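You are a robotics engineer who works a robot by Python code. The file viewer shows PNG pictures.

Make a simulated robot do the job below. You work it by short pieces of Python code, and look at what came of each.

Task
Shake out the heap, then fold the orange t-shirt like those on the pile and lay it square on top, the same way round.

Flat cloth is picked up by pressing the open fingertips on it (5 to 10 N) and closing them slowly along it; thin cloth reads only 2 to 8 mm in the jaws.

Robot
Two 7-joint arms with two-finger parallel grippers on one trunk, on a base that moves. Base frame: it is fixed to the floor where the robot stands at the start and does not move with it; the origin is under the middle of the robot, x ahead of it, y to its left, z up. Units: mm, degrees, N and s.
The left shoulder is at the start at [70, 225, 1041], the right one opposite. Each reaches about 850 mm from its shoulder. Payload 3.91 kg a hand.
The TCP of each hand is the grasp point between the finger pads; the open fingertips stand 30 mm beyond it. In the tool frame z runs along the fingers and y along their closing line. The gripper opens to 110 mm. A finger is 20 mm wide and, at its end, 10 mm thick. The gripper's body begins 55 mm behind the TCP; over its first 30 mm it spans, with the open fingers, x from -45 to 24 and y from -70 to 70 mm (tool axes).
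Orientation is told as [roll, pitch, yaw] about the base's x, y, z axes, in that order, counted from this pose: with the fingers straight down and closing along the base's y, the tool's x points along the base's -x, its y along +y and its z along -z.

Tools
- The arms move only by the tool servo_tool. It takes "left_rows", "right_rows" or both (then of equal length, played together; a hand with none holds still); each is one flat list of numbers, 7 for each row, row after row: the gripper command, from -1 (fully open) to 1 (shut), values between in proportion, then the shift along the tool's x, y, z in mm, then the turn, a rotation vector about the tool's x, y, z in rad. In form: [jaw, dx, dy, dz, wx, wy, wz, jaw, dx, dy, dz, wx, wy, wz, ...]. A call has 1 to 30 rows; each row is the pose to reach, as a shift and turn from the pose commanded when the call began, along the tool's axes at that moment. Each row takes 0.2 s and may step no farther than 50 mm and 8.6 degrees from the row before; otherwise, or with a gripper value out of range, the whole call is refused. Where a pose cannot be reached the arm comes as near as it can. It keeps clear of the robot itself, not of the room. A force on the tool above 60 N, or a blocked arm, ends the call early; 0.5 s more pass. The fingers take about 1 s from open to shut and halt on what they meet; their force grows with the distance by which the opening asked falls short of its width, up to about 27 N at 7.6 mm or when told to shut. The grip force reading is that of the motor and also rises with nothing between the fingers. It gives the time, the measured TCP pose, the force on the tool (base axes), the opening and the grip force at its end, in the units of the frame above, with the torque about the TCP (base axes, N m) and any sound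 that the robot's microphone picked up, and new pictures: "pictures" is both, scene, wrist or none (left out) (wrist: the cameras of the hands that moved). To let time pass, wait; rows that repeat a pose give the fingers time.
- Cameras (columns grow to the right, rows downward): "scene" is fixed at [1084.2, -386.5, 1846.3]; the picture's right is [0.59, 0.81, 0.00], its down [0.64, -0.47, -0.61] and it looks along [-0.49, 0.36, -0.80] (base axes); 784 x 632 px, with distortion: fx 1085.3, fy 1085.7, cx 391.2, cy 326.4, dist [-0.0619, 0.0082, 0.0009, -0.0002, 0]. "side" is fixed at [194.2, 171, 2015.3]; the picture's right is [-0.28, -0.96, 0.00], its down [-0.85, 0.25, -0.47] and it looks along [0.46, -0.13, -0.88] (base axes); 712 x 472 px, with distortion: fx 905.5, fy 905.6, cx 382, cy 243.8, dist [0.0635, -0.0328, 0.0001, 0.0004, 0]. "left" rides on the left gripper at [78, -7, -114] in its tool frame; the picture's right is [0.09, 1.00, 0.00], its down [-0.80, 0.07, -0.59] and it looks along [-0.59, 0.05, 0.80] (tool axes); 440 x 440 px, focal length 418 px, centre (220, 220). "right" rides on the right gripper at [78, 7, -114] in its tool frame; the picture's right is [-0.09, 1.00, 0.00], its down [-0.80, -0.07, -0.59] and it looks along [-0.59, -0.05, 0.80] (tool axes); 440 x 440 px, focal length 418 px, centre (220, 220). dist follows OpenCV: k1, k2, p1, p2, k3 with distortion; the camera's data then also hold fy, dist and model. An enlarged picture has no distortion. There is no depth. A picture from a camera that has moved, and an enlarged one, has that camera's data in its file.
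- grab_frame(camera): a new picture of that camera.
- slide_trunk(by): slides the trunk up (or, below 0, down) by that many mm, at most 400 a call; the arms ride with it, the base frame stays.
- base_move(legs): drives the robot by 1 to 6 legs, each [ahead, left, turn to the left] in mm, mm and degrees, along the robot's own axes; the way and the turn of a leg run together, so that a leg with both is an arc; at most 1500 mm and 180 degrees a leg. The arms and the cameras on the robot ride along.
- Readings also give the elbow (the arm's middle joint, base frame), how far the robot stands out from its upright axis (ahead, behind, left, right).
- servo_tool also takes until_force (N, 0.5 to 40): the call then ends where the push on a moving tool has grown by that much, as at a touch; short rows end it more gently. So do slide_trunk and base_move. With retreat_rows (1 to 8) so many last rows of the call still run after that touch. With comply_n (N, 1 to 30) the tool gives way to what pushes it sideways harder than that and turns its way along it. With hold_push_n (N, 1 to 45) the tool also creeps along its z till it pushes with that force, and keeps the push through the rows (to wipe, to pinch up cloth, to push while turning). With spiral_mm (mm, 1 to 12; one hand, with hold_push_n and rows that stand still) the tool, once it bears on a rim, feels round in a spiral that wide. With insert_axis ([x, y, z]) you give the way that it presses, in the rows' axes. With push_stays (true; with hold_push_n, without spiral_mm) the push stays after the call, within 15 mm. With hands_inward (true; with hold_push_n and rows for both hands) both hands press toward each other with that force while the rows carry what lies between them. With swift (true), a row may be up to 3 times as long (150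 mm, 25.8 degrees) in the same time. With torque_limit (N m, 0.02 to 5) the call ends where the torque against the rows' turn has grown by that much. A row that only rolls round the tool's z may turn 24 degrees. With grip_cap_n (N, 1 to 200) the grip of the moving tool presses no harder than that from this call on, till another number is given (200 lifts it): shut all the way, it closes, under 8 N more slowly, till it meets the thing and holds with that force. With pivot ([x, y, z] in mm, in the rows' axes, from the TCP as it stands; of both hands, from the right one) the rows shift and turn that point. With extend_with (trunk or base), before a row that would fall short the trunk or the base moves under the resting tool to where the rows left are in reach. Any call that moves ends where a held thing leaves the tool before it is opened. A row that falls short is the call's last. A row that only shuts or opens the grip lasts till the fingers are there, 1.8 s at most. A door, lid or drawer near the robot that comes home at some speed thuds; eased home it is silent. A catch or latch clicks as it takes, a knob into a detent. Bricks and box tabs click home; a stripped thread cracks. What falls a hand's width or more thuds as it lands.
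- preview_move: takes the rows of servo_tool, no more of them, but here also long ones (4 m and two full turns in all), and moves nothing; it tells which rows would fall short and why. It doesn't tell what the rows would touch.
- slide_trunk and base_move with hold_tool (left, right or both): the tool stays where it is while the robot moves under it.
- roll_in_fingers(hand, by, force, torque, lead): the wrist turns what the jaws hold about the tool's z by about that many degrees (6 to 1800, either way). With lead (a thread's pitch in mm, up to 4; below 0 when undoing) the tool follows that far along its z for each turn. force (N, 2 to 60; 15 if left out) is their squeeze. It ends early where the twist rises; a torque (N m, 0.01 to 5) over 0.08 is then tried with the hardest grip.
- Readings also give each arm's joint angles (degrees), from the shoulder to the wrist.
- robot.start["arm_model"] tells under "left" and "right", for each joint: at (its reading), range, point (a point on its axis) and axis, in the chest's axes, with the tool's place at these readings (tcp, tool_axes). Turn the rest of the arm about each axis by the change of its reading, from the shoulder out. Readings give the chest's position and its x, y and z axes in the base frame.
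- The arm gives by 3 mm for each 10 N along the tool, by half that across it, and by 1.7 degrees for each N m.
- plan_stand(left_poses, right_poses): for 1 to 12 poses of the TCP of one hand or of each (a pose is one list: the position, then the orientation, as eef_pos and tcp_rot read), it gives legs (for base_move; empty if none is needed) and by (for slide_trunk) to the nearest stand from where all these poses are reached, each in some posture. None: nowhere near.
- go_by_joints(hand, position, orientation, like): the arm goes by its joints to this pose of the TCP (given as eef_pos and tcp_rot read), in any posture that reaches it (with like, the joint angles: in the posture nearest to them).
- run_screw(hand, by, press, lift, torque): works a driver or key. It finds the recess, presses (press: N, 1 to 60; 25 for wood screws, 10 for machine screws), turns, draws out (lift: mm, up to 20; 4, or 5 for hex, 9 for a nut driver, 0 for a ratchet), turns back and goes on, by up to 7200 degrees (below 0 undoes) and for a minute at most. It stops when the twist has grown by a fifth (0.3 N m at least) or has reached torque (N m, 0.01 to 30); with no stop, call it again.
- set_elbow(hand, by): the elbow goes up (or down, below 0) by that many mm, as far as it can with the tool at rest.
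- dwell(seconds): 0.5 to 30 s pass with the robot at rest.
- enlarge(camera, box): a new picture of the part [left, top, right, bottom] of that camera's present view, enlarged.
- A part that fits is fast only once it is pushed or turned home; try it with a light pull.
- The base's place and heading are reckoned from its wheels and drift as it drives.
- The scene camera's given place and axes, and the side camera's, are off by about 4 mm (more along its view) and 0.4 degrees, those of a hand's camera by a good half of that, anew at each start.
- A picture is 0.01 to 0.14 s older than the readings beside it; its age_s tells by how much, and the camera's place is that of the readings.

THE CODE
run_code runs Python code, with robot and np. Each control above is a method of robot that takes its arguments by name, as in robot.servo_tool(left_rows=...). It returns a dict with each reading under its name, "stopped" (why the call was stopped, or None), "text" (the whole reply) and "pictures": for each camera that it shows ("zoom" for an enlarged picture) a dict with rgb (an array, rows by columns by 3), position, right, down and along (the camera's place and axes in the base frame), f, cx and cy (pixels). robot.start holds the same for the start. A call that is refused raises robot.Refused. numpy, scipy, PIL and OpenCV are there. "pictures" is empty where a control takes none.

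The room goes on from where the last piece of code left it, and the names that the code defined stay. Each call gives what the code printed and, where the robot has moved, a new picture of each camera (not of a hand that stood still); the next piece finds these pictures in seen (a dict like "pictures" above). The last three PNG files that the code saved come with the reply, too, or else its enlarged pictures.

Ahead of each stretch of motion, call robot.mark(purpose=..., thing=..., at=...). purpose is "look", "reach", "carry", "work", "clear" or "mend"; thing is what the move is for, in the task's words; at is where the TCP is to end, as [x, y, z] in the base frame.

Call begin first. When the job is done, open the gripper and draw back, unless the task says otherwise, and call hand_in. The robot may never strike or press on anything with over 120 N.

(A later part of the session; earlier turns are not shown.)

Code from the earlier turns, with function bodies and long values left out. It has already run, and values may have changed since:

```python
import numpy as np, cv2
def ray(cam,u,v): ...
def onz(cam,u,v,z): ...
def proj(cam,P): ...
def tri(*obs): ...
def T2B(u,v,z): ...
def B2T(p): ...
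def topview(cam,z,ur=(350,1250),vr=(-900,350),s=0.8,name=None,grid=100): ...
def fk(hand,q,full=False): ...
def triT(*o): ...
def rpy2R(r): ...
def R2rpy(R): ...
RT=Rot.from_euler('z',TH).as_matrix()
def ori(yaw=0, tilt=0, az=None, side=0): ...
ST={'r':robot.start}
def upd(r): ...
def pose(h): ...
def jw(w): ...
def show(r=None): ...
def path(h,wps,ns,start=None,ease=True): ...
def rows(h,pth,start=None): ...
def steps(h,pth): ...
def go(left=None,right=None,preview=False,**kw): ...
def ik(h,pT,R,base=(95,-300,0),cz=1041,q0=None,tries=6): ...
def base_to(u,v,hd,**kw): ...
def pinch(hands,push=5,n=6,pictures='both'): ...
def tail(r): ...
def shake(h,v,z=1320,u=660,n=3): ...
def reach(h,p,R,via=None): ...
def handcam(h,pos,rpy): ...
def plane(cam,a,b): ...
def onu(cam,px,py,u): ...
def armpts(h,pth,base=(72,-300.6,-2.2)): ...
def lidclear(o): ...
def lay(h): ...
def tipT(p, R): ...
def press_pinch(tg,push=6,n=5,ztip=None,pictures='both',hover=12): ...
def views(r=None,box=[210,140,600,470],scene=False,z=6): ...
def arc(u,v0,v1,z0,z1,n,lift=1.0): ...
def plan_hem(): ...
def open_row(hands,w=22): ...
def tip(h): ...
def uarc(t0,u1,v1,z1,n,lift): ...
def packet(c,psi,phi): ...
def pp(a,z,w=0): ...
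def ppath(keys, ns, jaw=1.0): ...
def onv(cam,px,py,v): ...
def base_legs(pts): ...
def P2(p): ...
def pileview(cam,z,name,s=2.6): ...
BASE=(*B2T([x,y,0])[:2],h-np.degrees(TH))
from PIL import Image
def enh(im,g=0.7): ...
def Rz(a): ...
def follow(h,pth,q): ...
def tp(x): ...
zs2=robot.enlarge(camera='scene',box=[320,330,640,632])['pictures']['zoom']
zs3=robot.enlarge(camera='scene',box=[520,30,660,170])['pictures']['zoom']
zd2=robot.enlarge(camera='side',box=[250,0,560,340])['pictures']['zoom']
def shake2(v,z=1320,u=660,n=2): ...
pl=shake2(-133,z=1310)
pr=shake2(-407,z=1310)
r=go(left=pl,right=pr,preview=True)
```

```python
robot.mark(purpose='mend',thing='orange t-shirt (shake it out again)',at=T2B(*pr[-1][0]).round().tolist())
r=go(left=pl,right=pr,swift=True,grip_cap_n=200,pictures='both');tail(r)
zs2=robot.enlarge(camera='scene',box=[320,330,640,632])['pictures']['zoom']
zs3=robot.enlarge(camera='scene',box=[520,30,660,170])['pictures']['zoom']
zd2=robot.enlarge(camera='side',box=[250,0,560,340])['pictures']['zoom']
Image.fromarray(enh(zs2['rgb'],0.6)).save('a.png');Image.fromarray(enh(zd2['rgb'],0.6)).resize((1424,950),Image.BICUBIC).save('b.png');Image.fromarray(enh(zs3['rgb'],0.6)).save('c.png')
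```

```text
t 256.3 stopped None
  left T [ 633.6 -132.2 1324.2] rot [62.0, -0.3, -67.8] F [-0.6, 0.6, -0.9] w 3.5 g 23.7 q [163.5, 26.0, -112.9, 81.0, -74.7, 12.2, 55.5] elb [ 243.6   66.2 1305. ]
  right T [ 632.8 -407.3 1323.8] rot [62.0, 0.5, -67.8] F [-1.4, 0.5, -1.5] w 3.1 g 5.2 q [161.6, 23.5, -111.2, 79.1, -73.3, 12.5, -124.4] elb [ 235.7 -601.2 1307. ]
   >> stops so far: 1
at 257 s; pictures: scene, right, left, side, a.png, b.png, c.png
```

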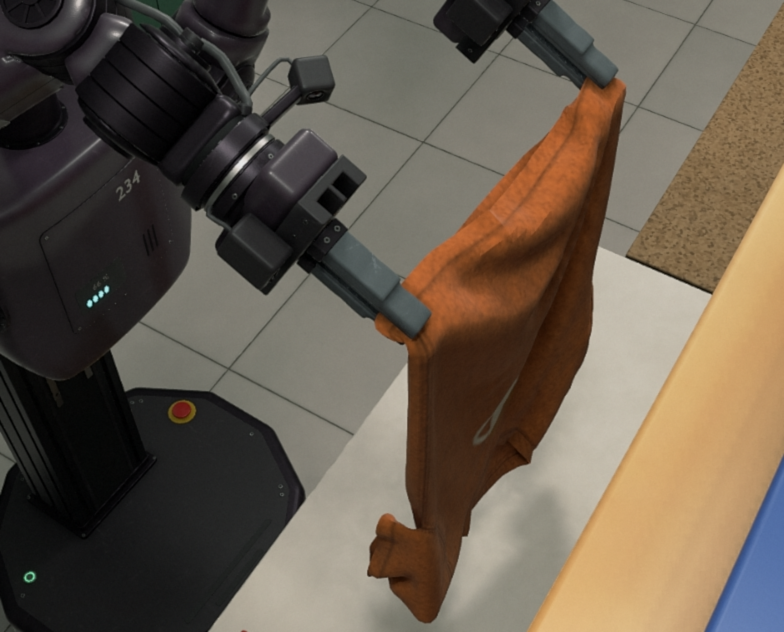

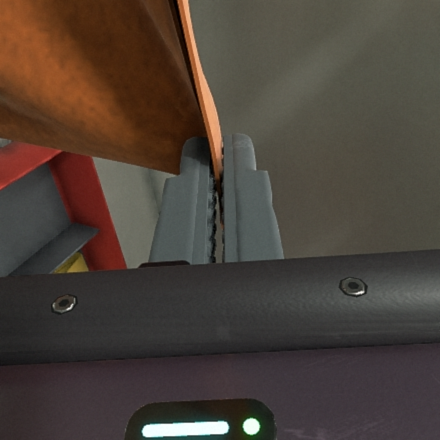

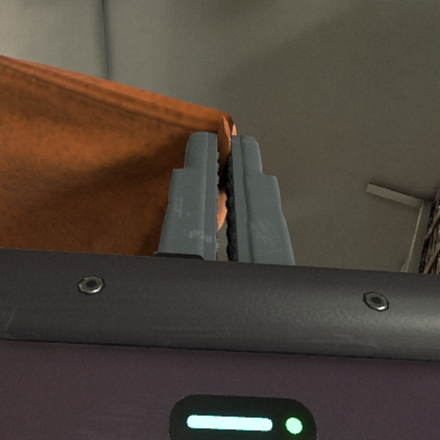

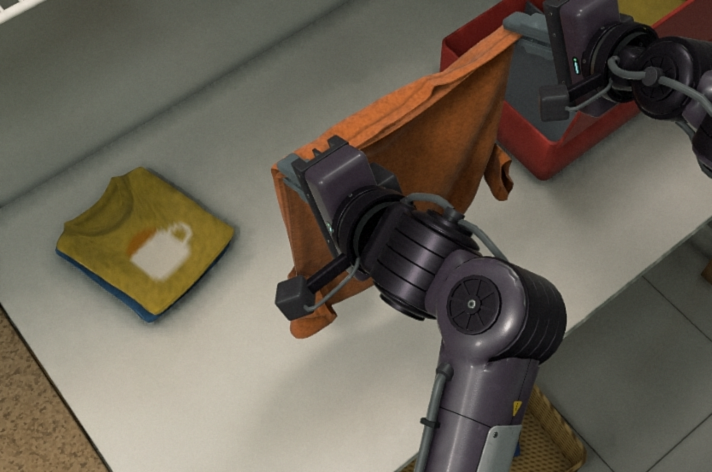

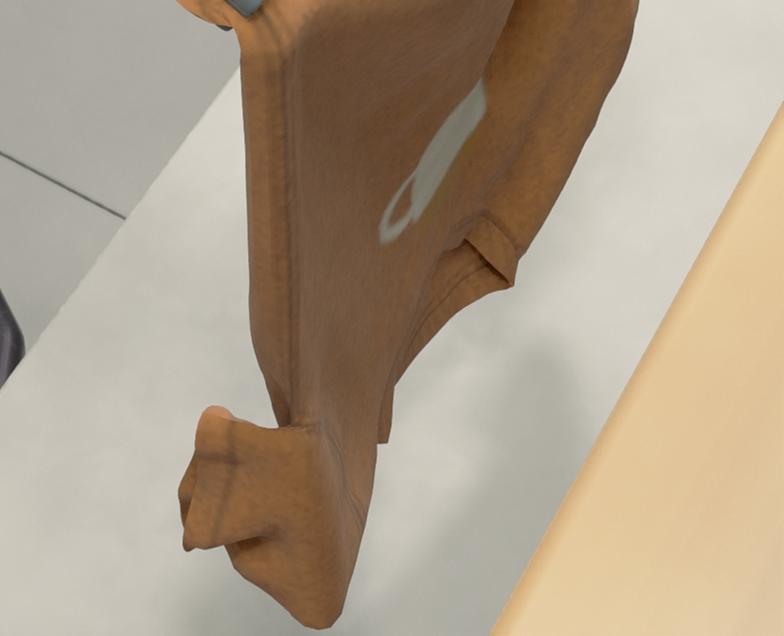

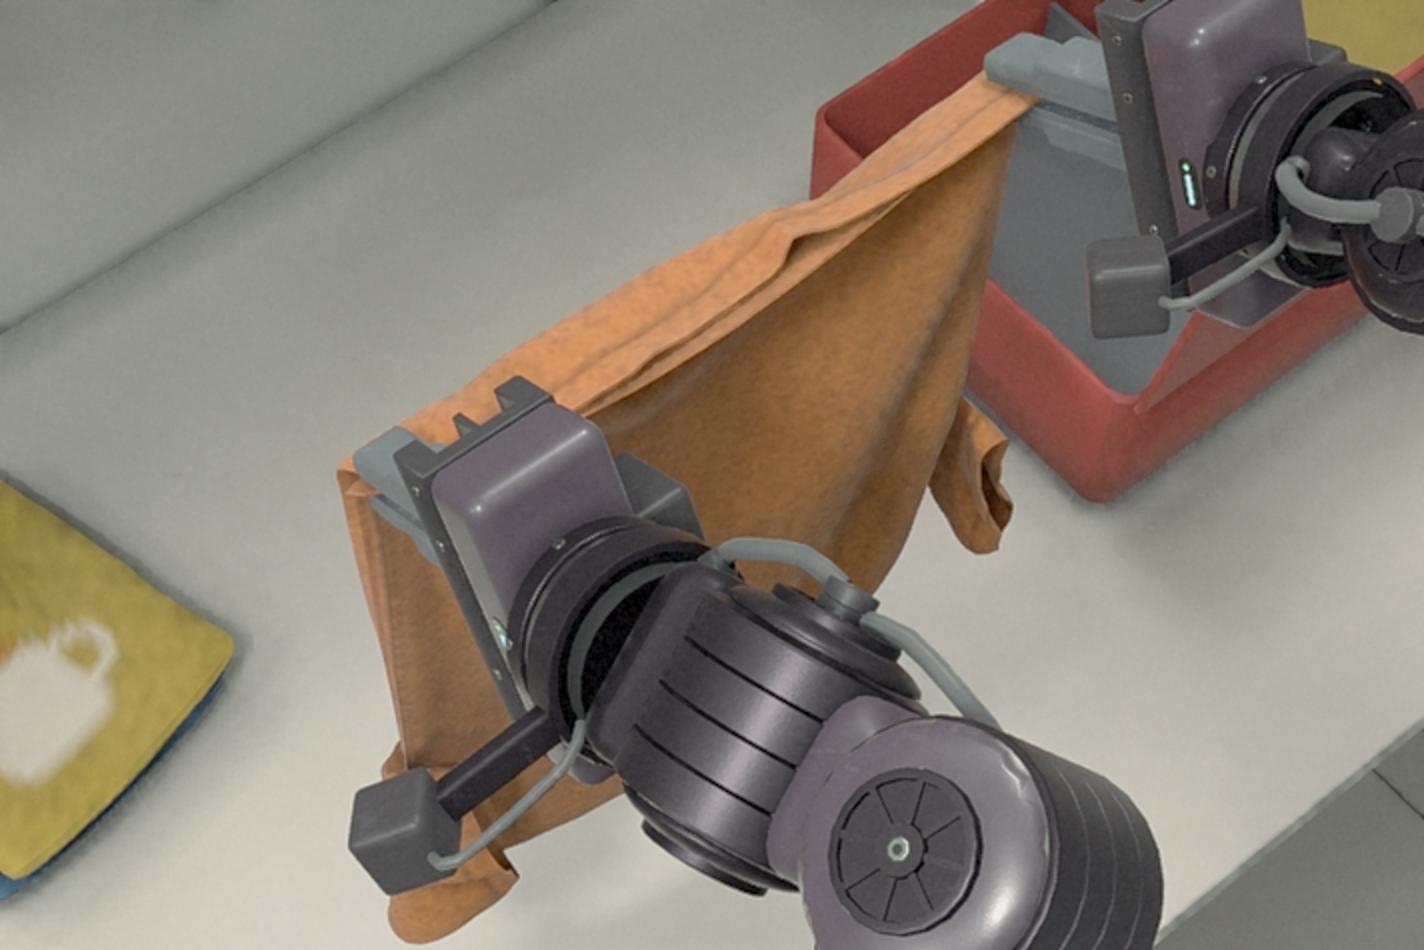

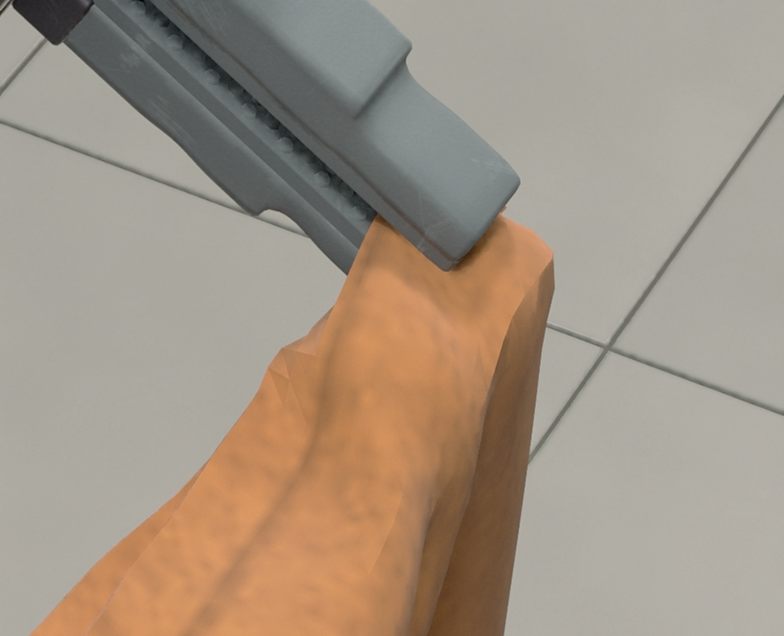

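```python
def lay(h,v,keys,ns):
    return path(h,[(tipT((u,v+dv,z),ori(-90,t,az=0)),ori(-90,t,az=0),1) for u,z,t,dv in keys],ns)
k1=[(520,1270,50,0),(440,1200,38,0),(438,1095,30,0),(525,990,27,0)]
pl=lay('left',-133,k1,[6,5,5,5]);pr=lay('right',-407,k1,[6,5,5,5])
r=go(left=pl,right=pr,preview=True)
o=armpts('right',pr,base=BASE);print(lidclear(o),o[-1][1].round())
k2=k1+[(660,885,29,0),(780,832,36,0),(838,812,42,0)]
pl2=lay('left',-133,k2,[3,3,3,3,3,3,3]);pr2=lay('right',-407,k2,[3,3,3,3,3,3,3])
r=go(left=pl2,right=pr2,preview=True)
o=armpts('right',pr2,base=BASE);print(lidclear(o),o[-1][1].round())
```

```text
[('left', (np.float64(34.7), np.float64(2.4))), ('right', (np.float64(34.7), np.float64(2.4)))]
left hand would fall short: row 4, 5, 6, 7, 8, 9, 10, 11, 12, 13, 14, 15, 16, 17 (row 4: joint 1, 5 at its end (1 is at the shoulder); short by 14.0 mm and 1.0 degrees; another posture of the arm reaches the last pose; with extend_with the robot looks for a place from which the rows are in reach)
right hand would fall short: row 5, 6, 7, 8, 9, 10, 11, 12, 13, 14, 15, 16, 17 (row 5: joint 1, 5 at its end (1 is at the shoulder); short by 19.0 mm and 1.0 degrees; another posture of the arm reaches the last pose; with extend_with the robot looks for a place from which the rows are in reach)
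[195, 206, 220, 237, 253, 262, 270, 273, 273, 271, 264, 253, 243, 234, 226, 221, 212, 198, 183, 170, 164] [ 153.   38. -115.  124.  -73.   22.  -98.]
[('left', (np.float64(60.6), np.float64(4.0))), ('right', (np.float64(60.6), np.float64(4.0)))]
left hand would fall short: row 2, 3, 4, 5, 6, 7, 8, 9, 10 (row 2: joint 1, 5 at its end (1 is at the shoulder); short by 16.0 mm and 1.0 degrees; another posture of the arm reaches the last pose; with extend_with the robot looks for a place from which the rows are in reach)
right hand would fall short: row 3, 4, 5, 6, 7, 8, 9 (row 3: joint 1, 5 at its end (1 is at the shoulder); short by 41.0 mm and 3.0 degrees; another posture of the arm reaches the last pose; with extend_with the robot looks for a place from which the rows are in reach)
[206, 238, 262, 273, 273, 264, 247, 231, 221, 207, 185, 164, 146, 134, 133, 129, 118, 109, 105, 102, 100] [ 111.   13. -133.   68.  -38.   -3. -120.]
at 260 s; pictures: scene, side
```

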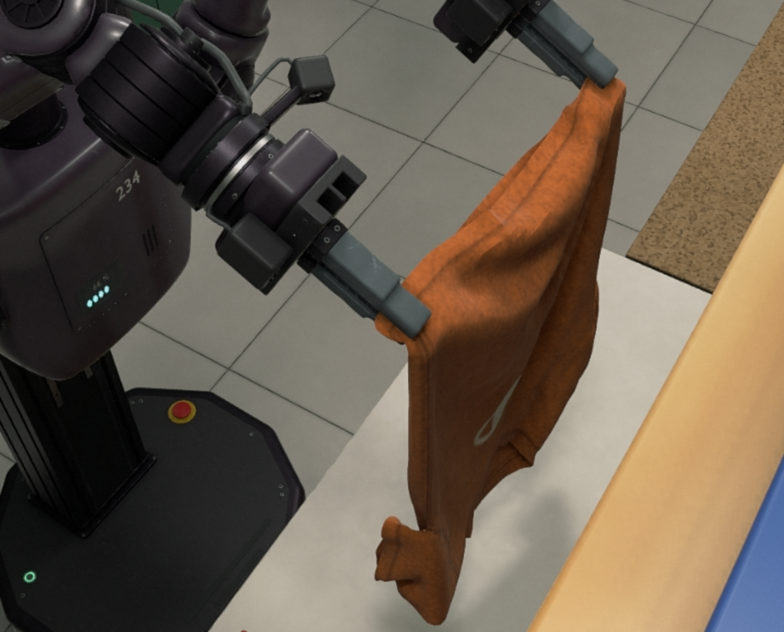

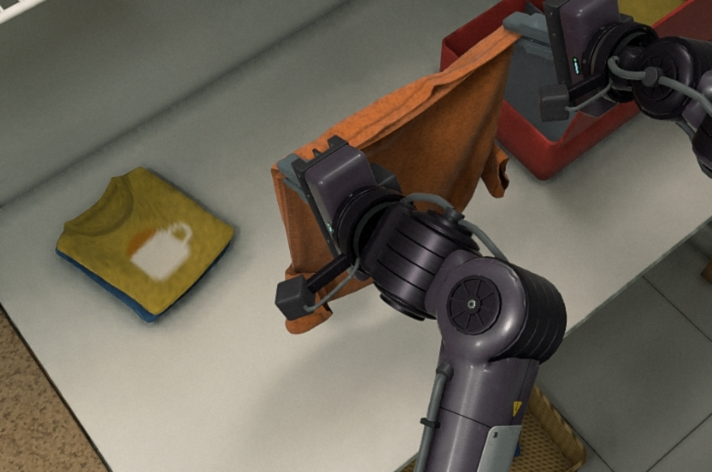

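```python
qL=np.array(ST['r']['left_joint angles']);qR=np.array(ST['r']['right_joint angles'])
def lay(h,v,keys,ns):
    s=-1 if h=='left' else 1
    W=[]
    for u,z,t,a in keys:
        R=ori(-90+s*a*0.3,t,az=s*a);W.append((tipT((u,v,z),R),R,1))
    return path(h,W,ns)
for t1,t2,t3,a in ((60,58,50,0),(55,48,40,15),(55,48,40,28),(50,38,30,28),(65,65,55,20),(45,25,15,0),(50,40,30,45)):
    k1=[(525,1260,t1,a*0.7),(445,1195,t2,a),(443,1100,t3,a),(525,990,32,a*0.6)]
    pl=lay('left',-133,k1,[6,5,5,5]);pr=lay('right',-407,k1,[6,5,5,5])
    print(t1,t2,t3,a,robot.preview_move(left_rows=rows('left',pl),right_rows=rows('right',pr))['text'][:420].replace('\n',' | '))
```

```text
60 58 50 0 left hand would fall short: row 5, 6, 7, 8, 9, 10, 11, 12, 13, 14, 15, 16, 17 (row 5: joint 1, 5 at its end (1 is at the shoulder); short by 20.0 mm and 1.0 degrees; another posture of the arm reaches the last pose; with extend_with the robot looks for a place from which the rows are in reach) | right hand would fall short: row 6, 7, 8, 9, 10, 11, 12, 13, 14, 15, 16 (row 6: joint 1, 5 at its end (1 is at the shoulder);
55 48 40 15 left hand would fall short: row 6, 7, 8, 9, 10, 11, 12, 13, 14, 15 (row 6: joint 1, 5 at its end (1 is at the shoulder); short by 13.0 mm and 1.0 degrees; another posture of the arm reaches the last pose; with extend_with the robot looks for a place from which the rows are in reach) | right hand would fall short: row 8, 9, 10, 11, 12 (row 8: joint 1, 5 at its end (1 is at the shoulder); short by 13.0 mm and 1.0 degrees
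55 48 40 28 left hand would fall short: row 9, 10 (row 9: joint 1, 5 at its end (1 is at the shoulder); short by 12.0 mm and 1.0 degrees; another posture of the arm reaches the last pose; with extend_with the robot looks for a place from which the rows are in reach)
50 38 30 28 left hand would fall short: row 7, 8, 9, 10, 11, 12, 13, 14 (row 7: joint 1, 5 at its end (1 is at the shoulder); short by 10.0 mm and 1.0 degrees; another posture of the arm reaches the last pose; with extend_with the robot looks for a place from which the rows are in reach) | right hand would fall short: row 9, 10, 11 (row 9: joint 1, 5 at its end (1 is at the shoulder); short by 11.0 mm and 1.0 degrees; another post
65 65 55 20 left hand would fall short: row 15, 16, 17 (row 15: joint 4, 5 at its end (1 is at the shoulder); short by 6.0 mm and 0.0 degrees; another posture of the arm reaches the last pose; with extend_with the robot looks for a place from which the rows are in reach) | right hand would fall short: row 16, 17 (row 16: joint 4, 5 at its end (1 is at the shoulder); short by 11.0 mm and 1.0 degrees; another posture of the arm reac
45 25 15 0 left hand would fall short: row 4, 5, 6, 7, 8, 9, 10, 11, 12, 13, 14, 15, 16, 17, 18 (row 4: joint 1, 5 at its end (1 is at the shoulder); short by 14.0 mm and 1.0 degrees; another posture of the arm reaches the last pose; with extend_with the robot looks for a place from which the rows are in reach) | right hand would fall short: row 5, 6, 7, 8, 9, 10, 11, 12, 13, 14, 15, 16, 17 (row 5: joint 1, 5 at its end (1 is at 
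50 40 30 45 every row is in reach
at 261 s; pictures: scene, side
```

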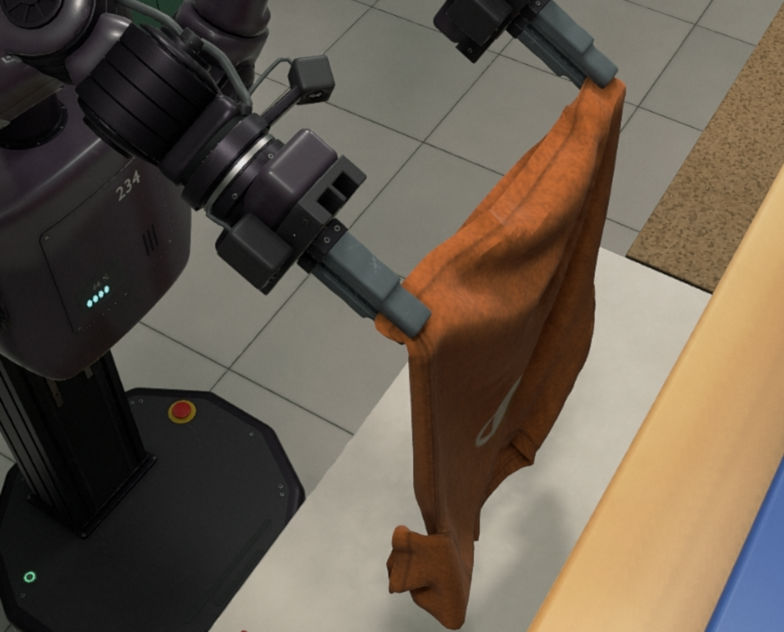

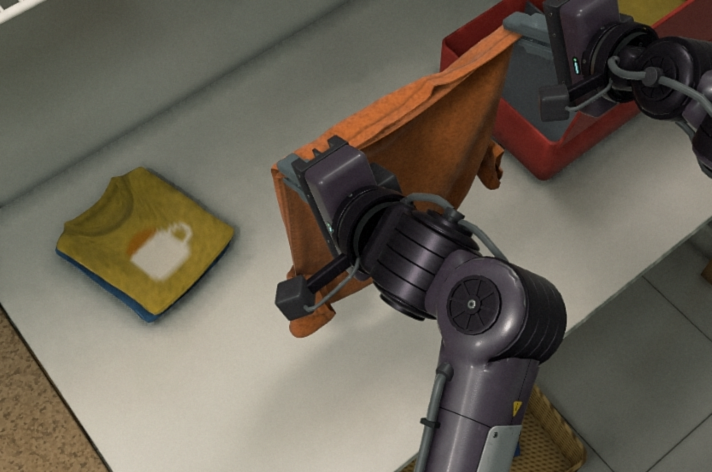

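```python
def lay(h,v,keys,ns):
    s=-1 if h=='left' else 1
    W=[]
    for u,z,t,a in keys:
        R=ori(-90+s*a*0.3,t,az=s*a);d=(RT.T@R)[:,2]
        W.append((tipT((u,v+24*d[1],z),R),R,1))
    return path(h,W,ns)
k1=[(525,1262,50,32),(445,1198,40,46),(443,1100,30,46),(525,990,29,28)]
pl=lay('left',-133,k1,[7,6,5,5]);pr=lay('right',-407,k1,[7,6,5,5])
r=go(left=pl,right=pr,preview=True)
o=armpts('right',pr,base=BASE);print(lidclear(o),o[-1][1].round())
```

```text
[('left', (np.float64(34.3), np.float64(4.1))), ('right', (np.float64(34.3), np.float64(4.2)))]
every row is in reach
[190, 194, 199, 208, 217, 220, 221, 226, 226, 227, 227, 224, 217, 210, 203, 197, 192, 189, 185, 176, 165, 156, 153] [ 145.   52. -108.  125.  -70.   21. -110.]
at 261 s; pictures: scene, side
```

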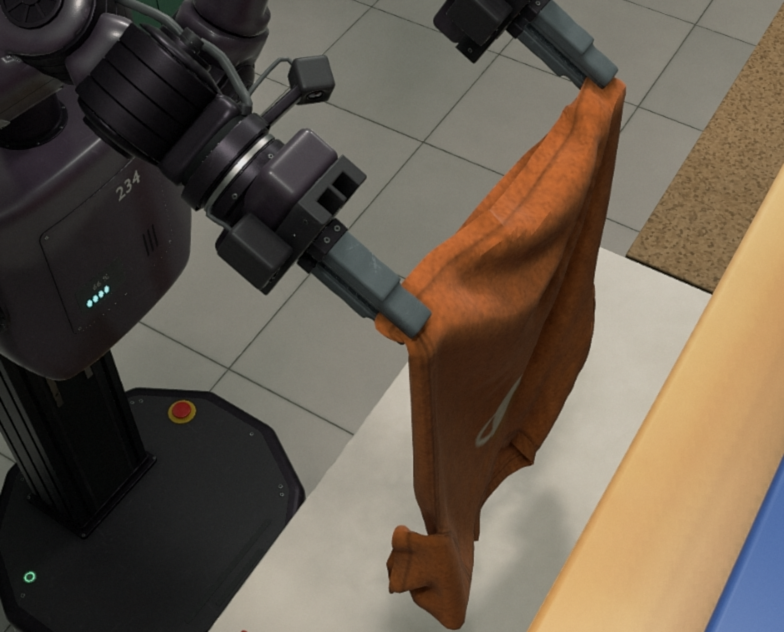

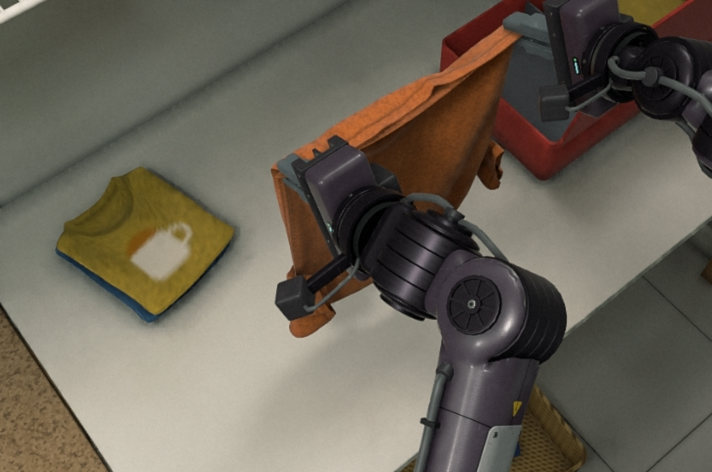

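```python
robot.mark(purpose='mend',thing='orange t-shirt (lay it face down)',at=T2B(815,-407,835).round().tolist())
r=go(left=pl,right=pr,pictures='scene');tail(r)
```

```text
t 266.2 stopped None
  left T [ 512.3 -131.  1015.8] rot [27.6, -9.1, -78.2] F [0.9, -0.9, 0.6] w 3.5 g 23.6 q [148.7, 54.3, -109.8, 128.1, -71.6, 22.0, 72.0] elb [ 265.1  183.9 1200. ]
  right T [ 512.5 -410.5 1016. ] rot [27.2, 9.0, -56.6] F [-0.6, -0.6, -0.4] w 3.1 g 5.7 q [144.8, 51.3, -106.9, 125.5, -70.8, 21.9, -110.1] elb [ 257.5 -721.6 1203. ]
   >> stops so far: 1
at 266 s; pictures: scene, right, left, side
```

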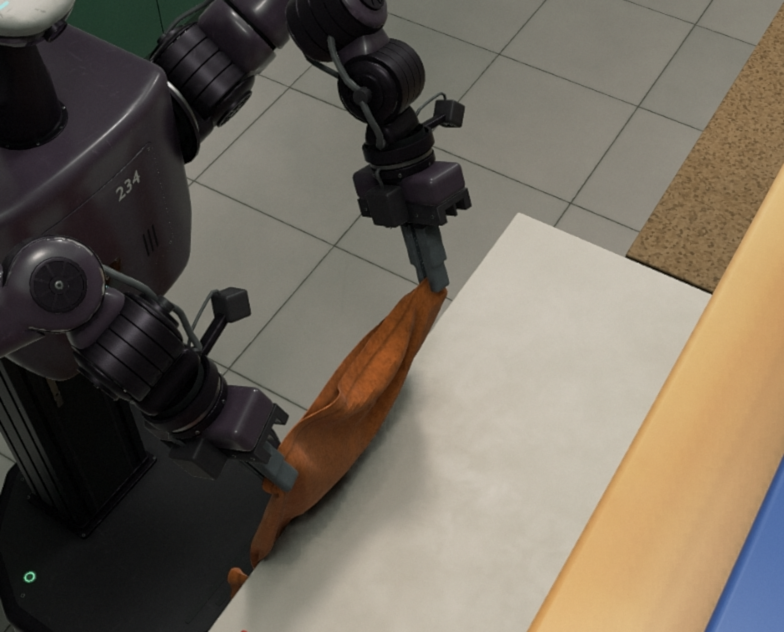

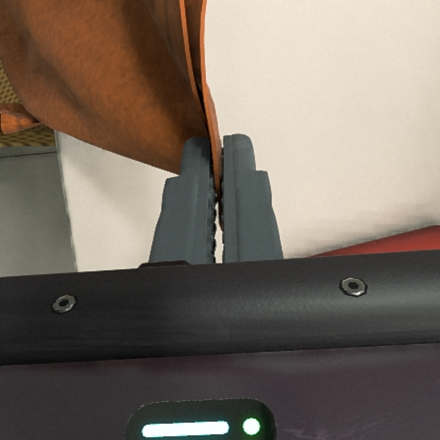

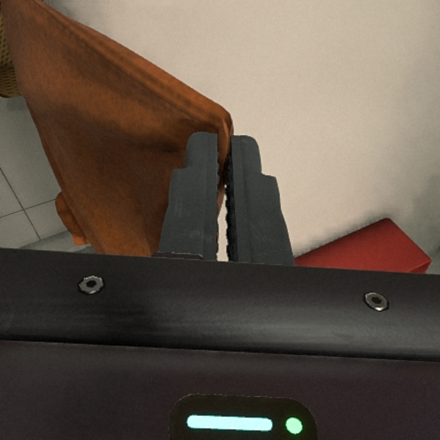

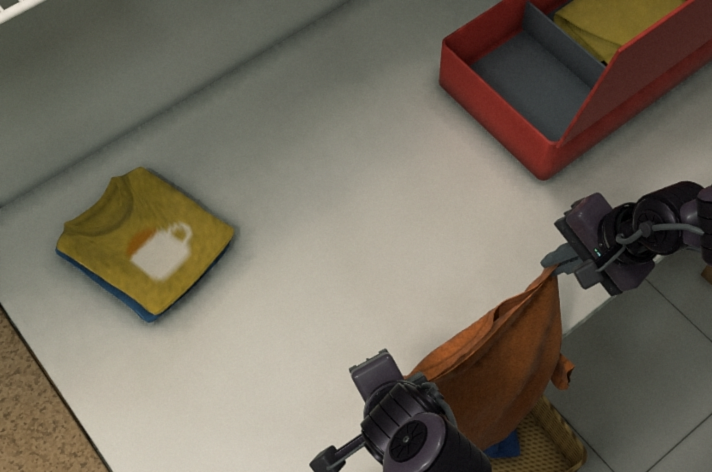

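```python
k2=[(650,890,29,15),(760,835,35,5),(820,814,40,0)]
pl=lay('left',-133,k2,[6,6,5]);pr=lay('right',-407,k2,[6,6,5])
t=robot.preview_move(left_rows=rows('left',pl),right_rows=rows('right',pr))['text'];print(t)
if 'every row' in t:
    r=go(left=pl,right=pr,pictures='both');tail(r)
    views(scene=True)
```

```text
every row is in reach
t 272.9 stopped None
  left T [ 800.7 -133.5  836.7] rot [40.0, -0.2, -67.7] F [0.0, -0.6, 0.1] w 3.5 g 23.1 q [110.3, 23.9, -123.1, 76.1, -46.7, -9.3, 55.6] elb [ 424.3   53.3 1128. ]
  right T [ 801.3 -407.3  838.7] rot [40.2, 0.3, -67.6] F [-1.3, -0.8, -1.4] w 3.1 g 5.5 q [110.2, 18.7, -124.0, 72.6, -45.1, -6.8, -124.0] elb [ 416.  -583.6 1130. ]
   >> stops so far: 1
at 273 s; pictures: scene, right, left, side, b.png, a.png
```

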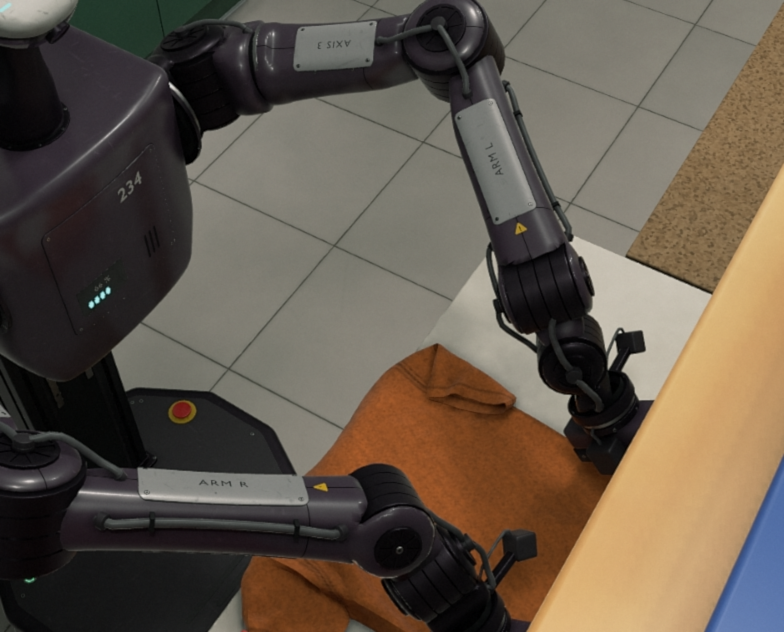

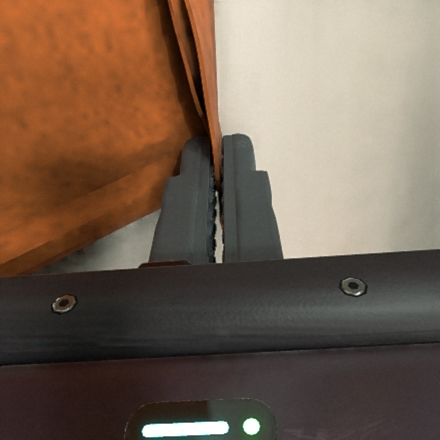

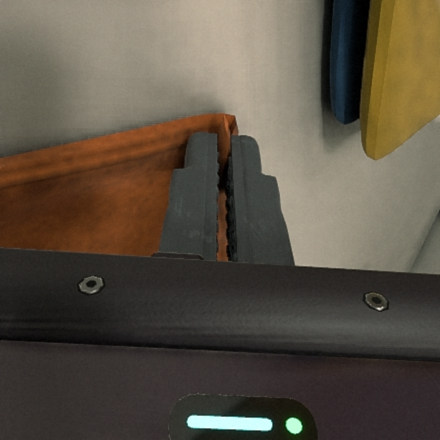

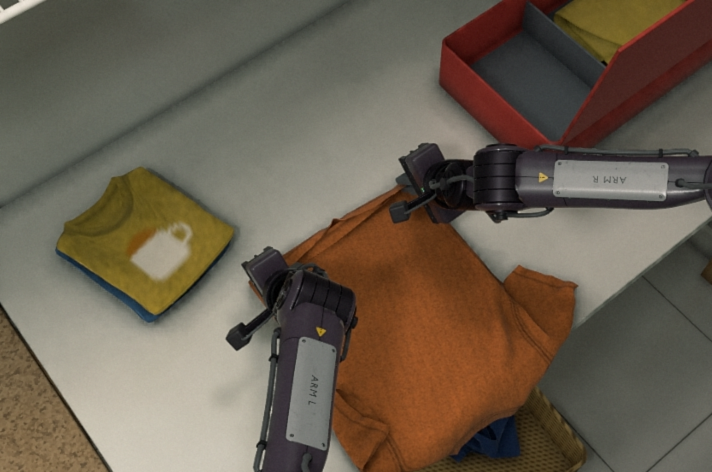

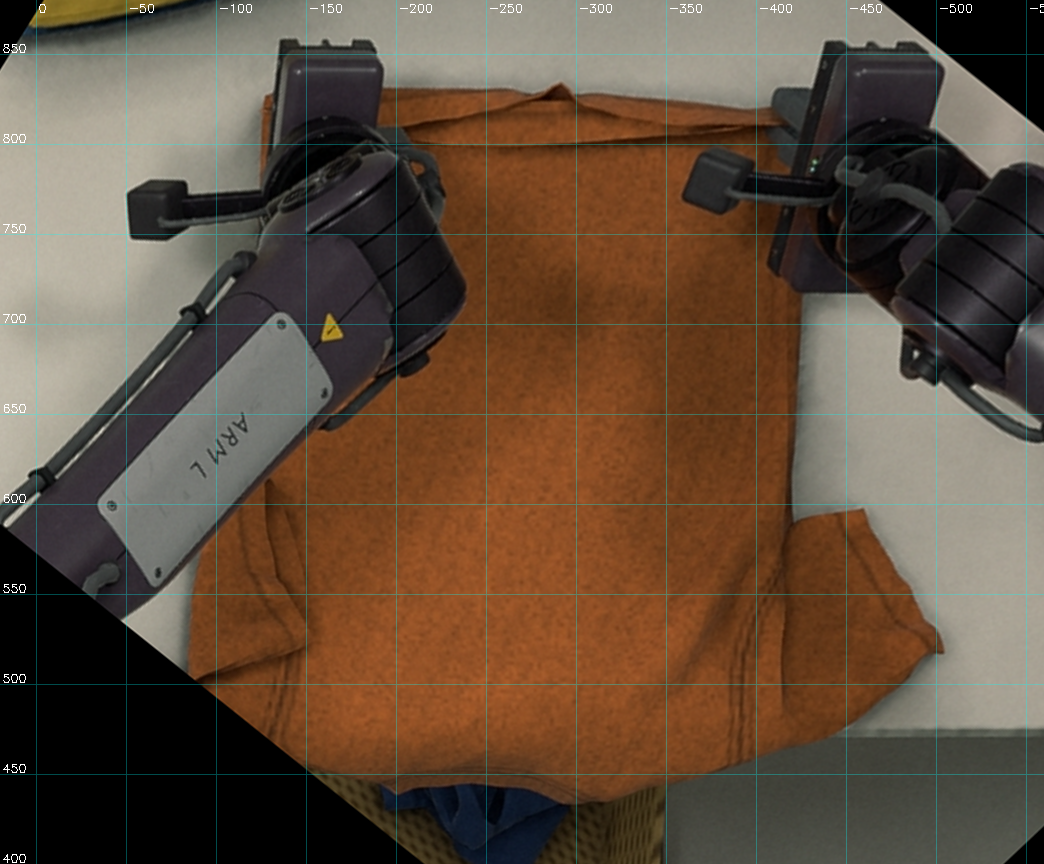

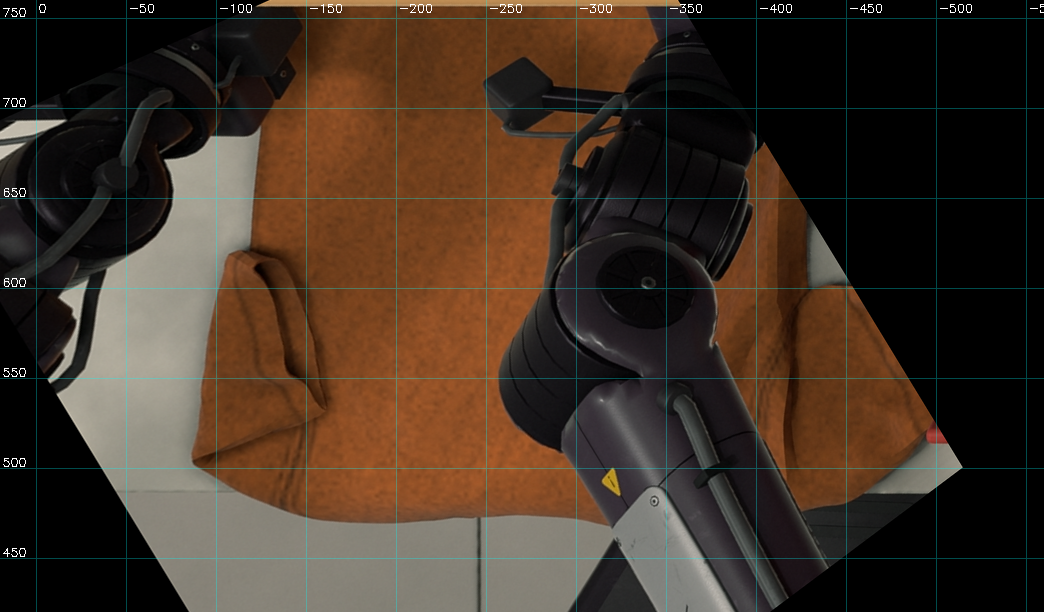

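```python
zs2=robot.enlarge(camera='scene',box=[380,320,540,440])['pictures']['zoom']
zd2=robot.enlarge(camera='side',box=[310,365,450,472])['pictures']['zoom']
zd3=robot.enlarge(camera='side',box=[250,160,450,300])['pictures']['zoom']
Image.fromarray(enh(zs2['rgb'],0.6)).save('a.png');Image.fromarray(enh(zd2['rgb'],0.6)).save('b.png');Image.fromarray(enh(zd3['rgb'],0.6)).resize((1068,712),Image.BICUBIC).save('c.png')
```

```text
at 273 s; pictures: a.png, b.png, c.png
```

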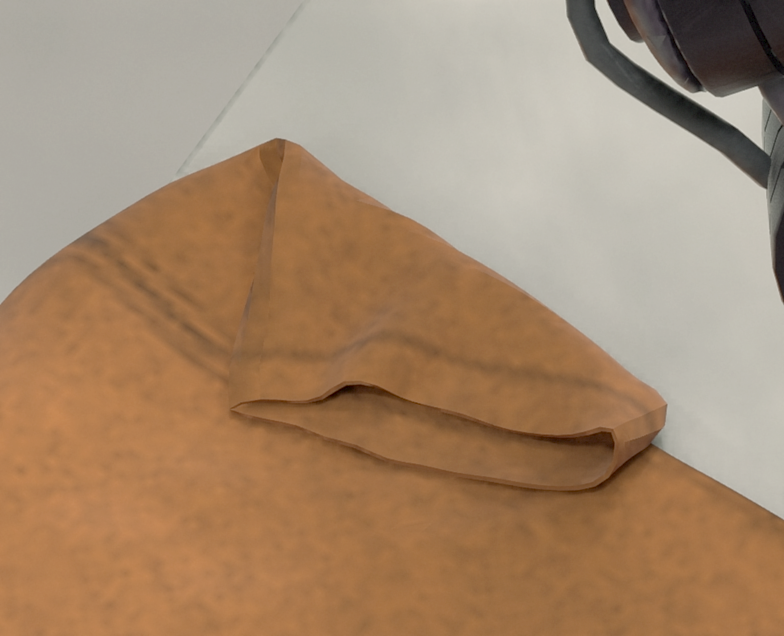

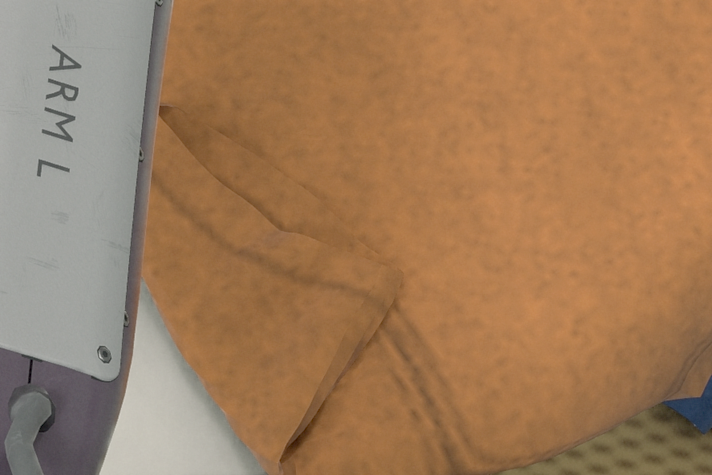

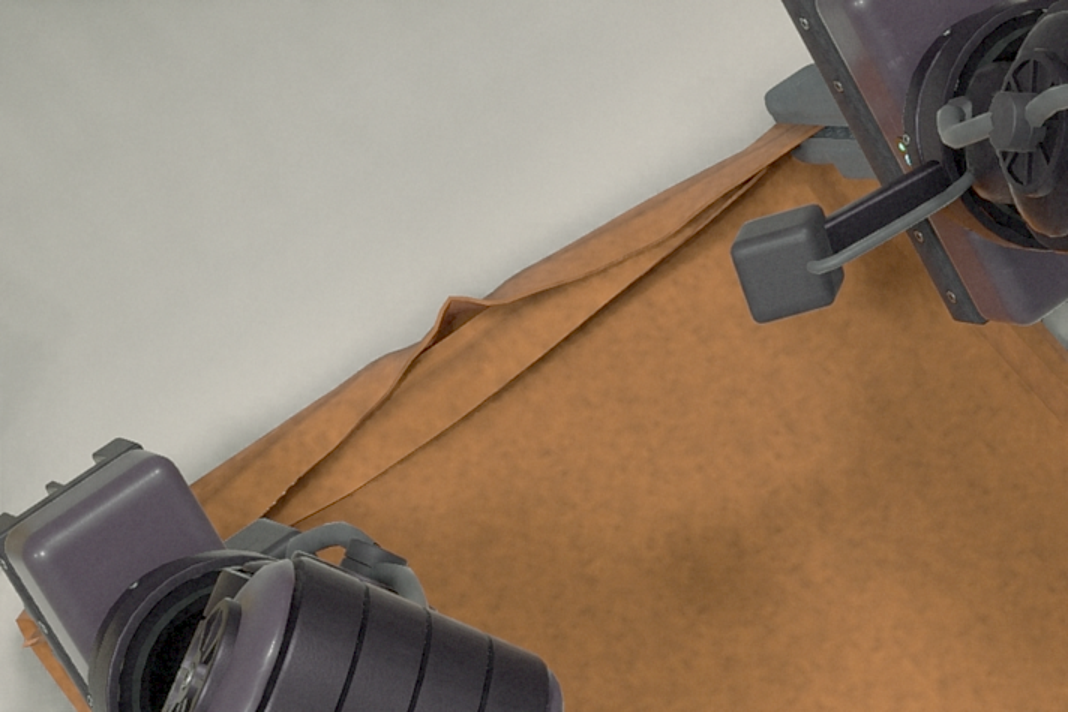

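```python
for nm,a,b in (('tip',(232,408),(402,280)),('bump',(350,383),(275,231)),('far',(612,430),(160,108)),('foldcorner',(280,140),(282,470))):
    print(nm,triT((zs2,*a),(zd2,*b)))
print('hem bump',B2T(onz(zd3,447/1.5,298/1.5,830)),B2T(onz(zd3,500/1.5,390/1.5,815)))
print(tip('left'),tip('right'))
```

```text
tip (array([ 527.3, -154.8,  794.3]), [1.7, 1.7])
bump (array([ 555.9, -135.8,  804.2]), [5.0, 5.0])
far (array([ 612.1, -126.5,  815.1]), [1.7, 1.7])
foldcorner (array([501.7, -88. , 805.9]), [1.6, 1.6])
hem bump [ 822.8 -284.1  830. ] [ 795.2 -282.   815. ]
[ 820.  -133.6  813.7] [ 820.6 -407.1  815.8]
at 273 s; pictures: none, as the robot has not moved
```

```python
robot.mark(purpose='clear',thing='orange t-shirt (hem)',at=T2B(825,-407,875).round().tolist())
a={}
for h in ('left','right'):
    p,R=pose(h);y=(RT.T@R)[:,1]
    a[h]=[(B2T(p)+4*y*np.sign(y[0]),R,jw(18))]
r=go(**a,pictures='none')
Rl=ori(-90,42,az=0)
pl=path('left',[(tipT((842,-134,827),Rl),Rl,None),(tipT((848,-136,858),Rl),Rl,None)],[3,3])
pr=path('right',[(tipT((843,-407,828),Rl),Rl,None),(tipT((849,-404,858),Rl),Rl,None)],[3,3])
t=robot.preview_move(left_rows=rows('left',pl),right_rows=rows('right',pr))['text'];print(t)
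if 'every row' in t:
    r=go(left=pl,right=pr,pictures='both');tail(r)
    views(scene=False)
```

```text
t 274.2 stopped None
  left T [ 803.5 -133.6  838.9] rot [39.9, -0.2, -67.8] F [-0.9, -1.2, 0.1] w 17.6 g 0.0 q [110.2, 23.5, -122.9, 75.2, -46.8, -8.7, 55.2] elb [ 424.5   51.1 1128. ]
  right T [ 804.4 -407.   840.7] rot [40.1, 0.4, -67.6] F [-0.6, -0.4, -1.2] w 17.9 g 0.0 q [110.1, 18.2, -124.0, 71.6, -45.2, -6.2, -124.4] elb [ 415.8 -581.3 1130. ]
every row is in reach
t 276.1 stopped None
  left T [ 827.6 -136.3  880.3] rot [42.0, -0.1, -67.2] F [0.0, -0.9, -2.0] w 17.6 g 0.1 q [112.6, 20.5, -122.7, 69.4, -48.0, -5.4, 54.2] elb [ 425.6   35.5 1141. ]
  right T [ 829.1 -403.7  881. ] rot [42.0, -0.1, -67.6] F [0.1, 0.7, -2.3] w 17.9 g 0.0 q [111.8, 15.0, -123.2, 64.8, -46.6, -2.6, -126.6] elb [ 417.3 -564.6 1140. ]
   >> stops so far: 1
at 276 s; pictures: scene, right, left, side, b.png
```

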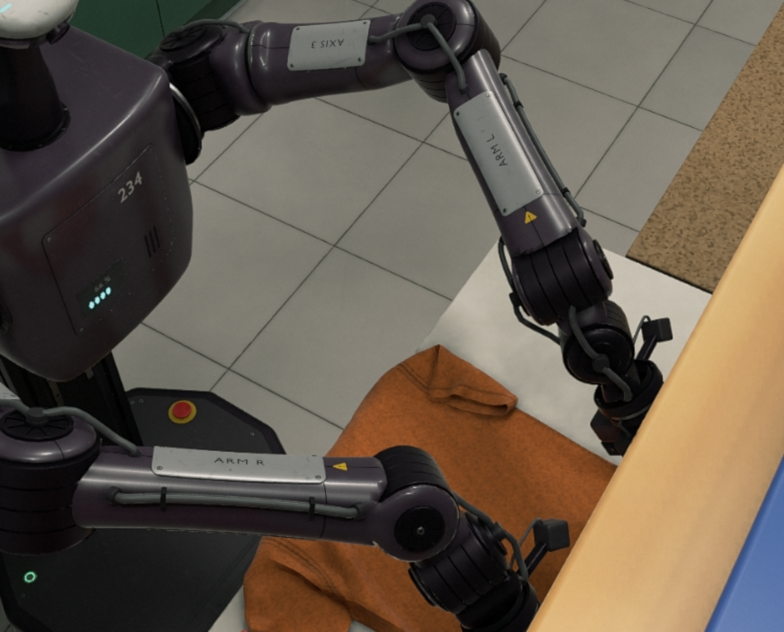

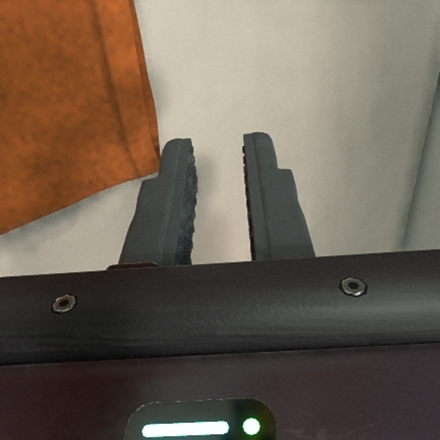

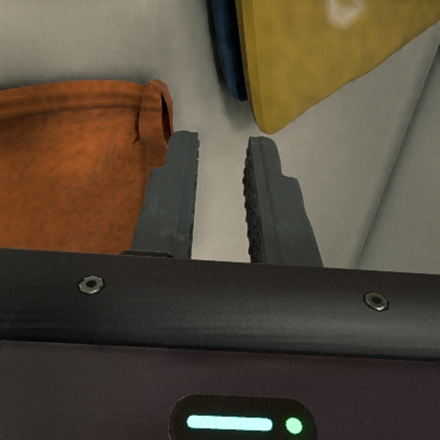

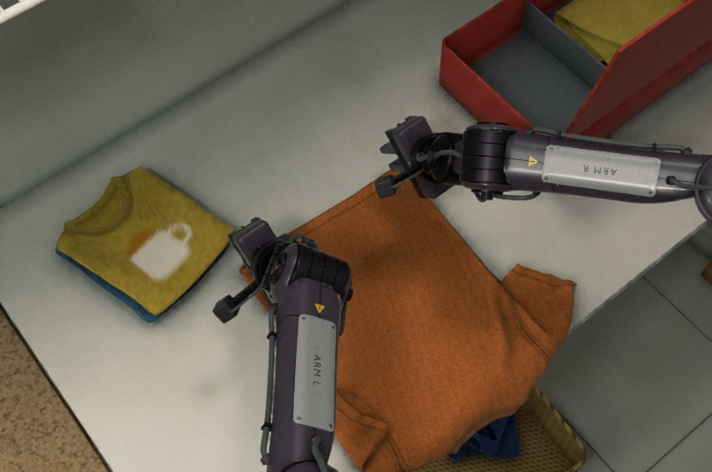

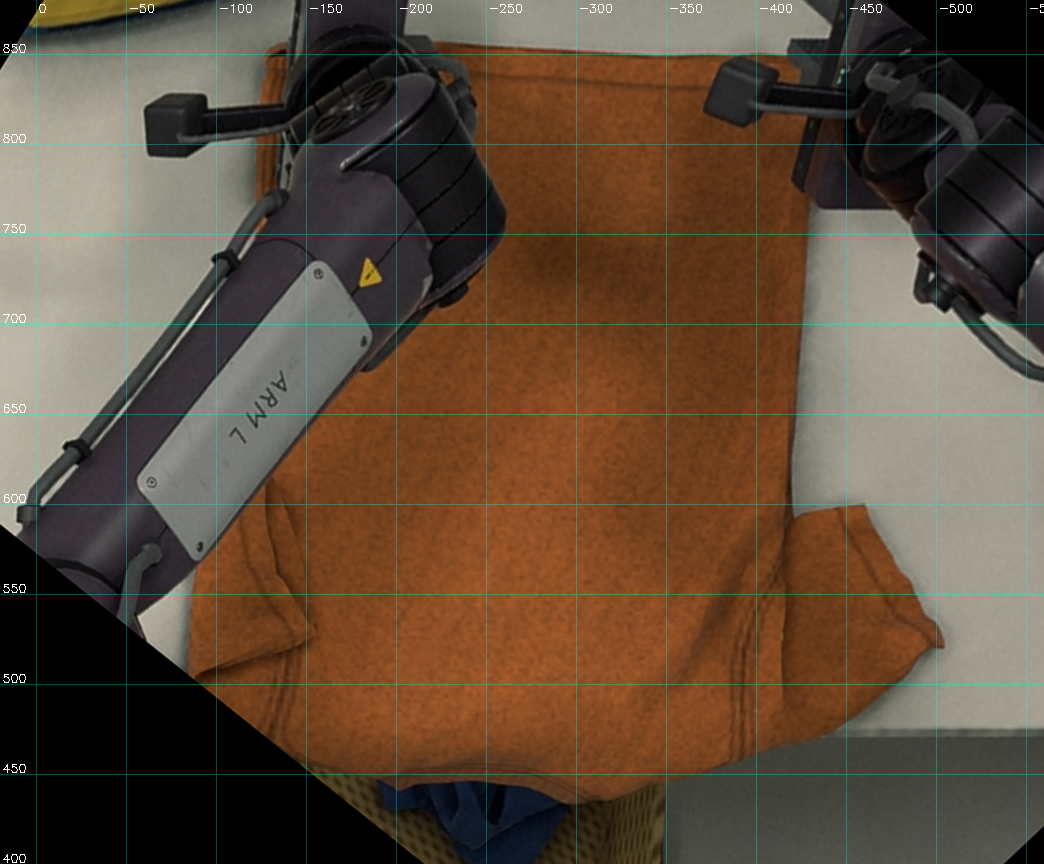

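```python
zl=robot.enlarge(camera='left',box=[70,50,210,190])['pictures']['zoom']
Image.fromarray(enh(zl['rgb'],0.6)).resize((880,880),Image.BICUBIC).save('a.png')
cl=seen['left']
im=topview(cl,805,ur=(760,910),vr=(-230,-80),s=6,name=None,grid=20);Image.fromarray(enh(im,0.6)).save('b.png')
im=topview(seen['right'],804,ur=(760,910),vr=(-480,-330),s=5,name=None,grid=20);Image.fromarray(enh(im,0.6)).save('c.png')
```

```text
at 276 s; pictures: a.png, b.png, c.png
```

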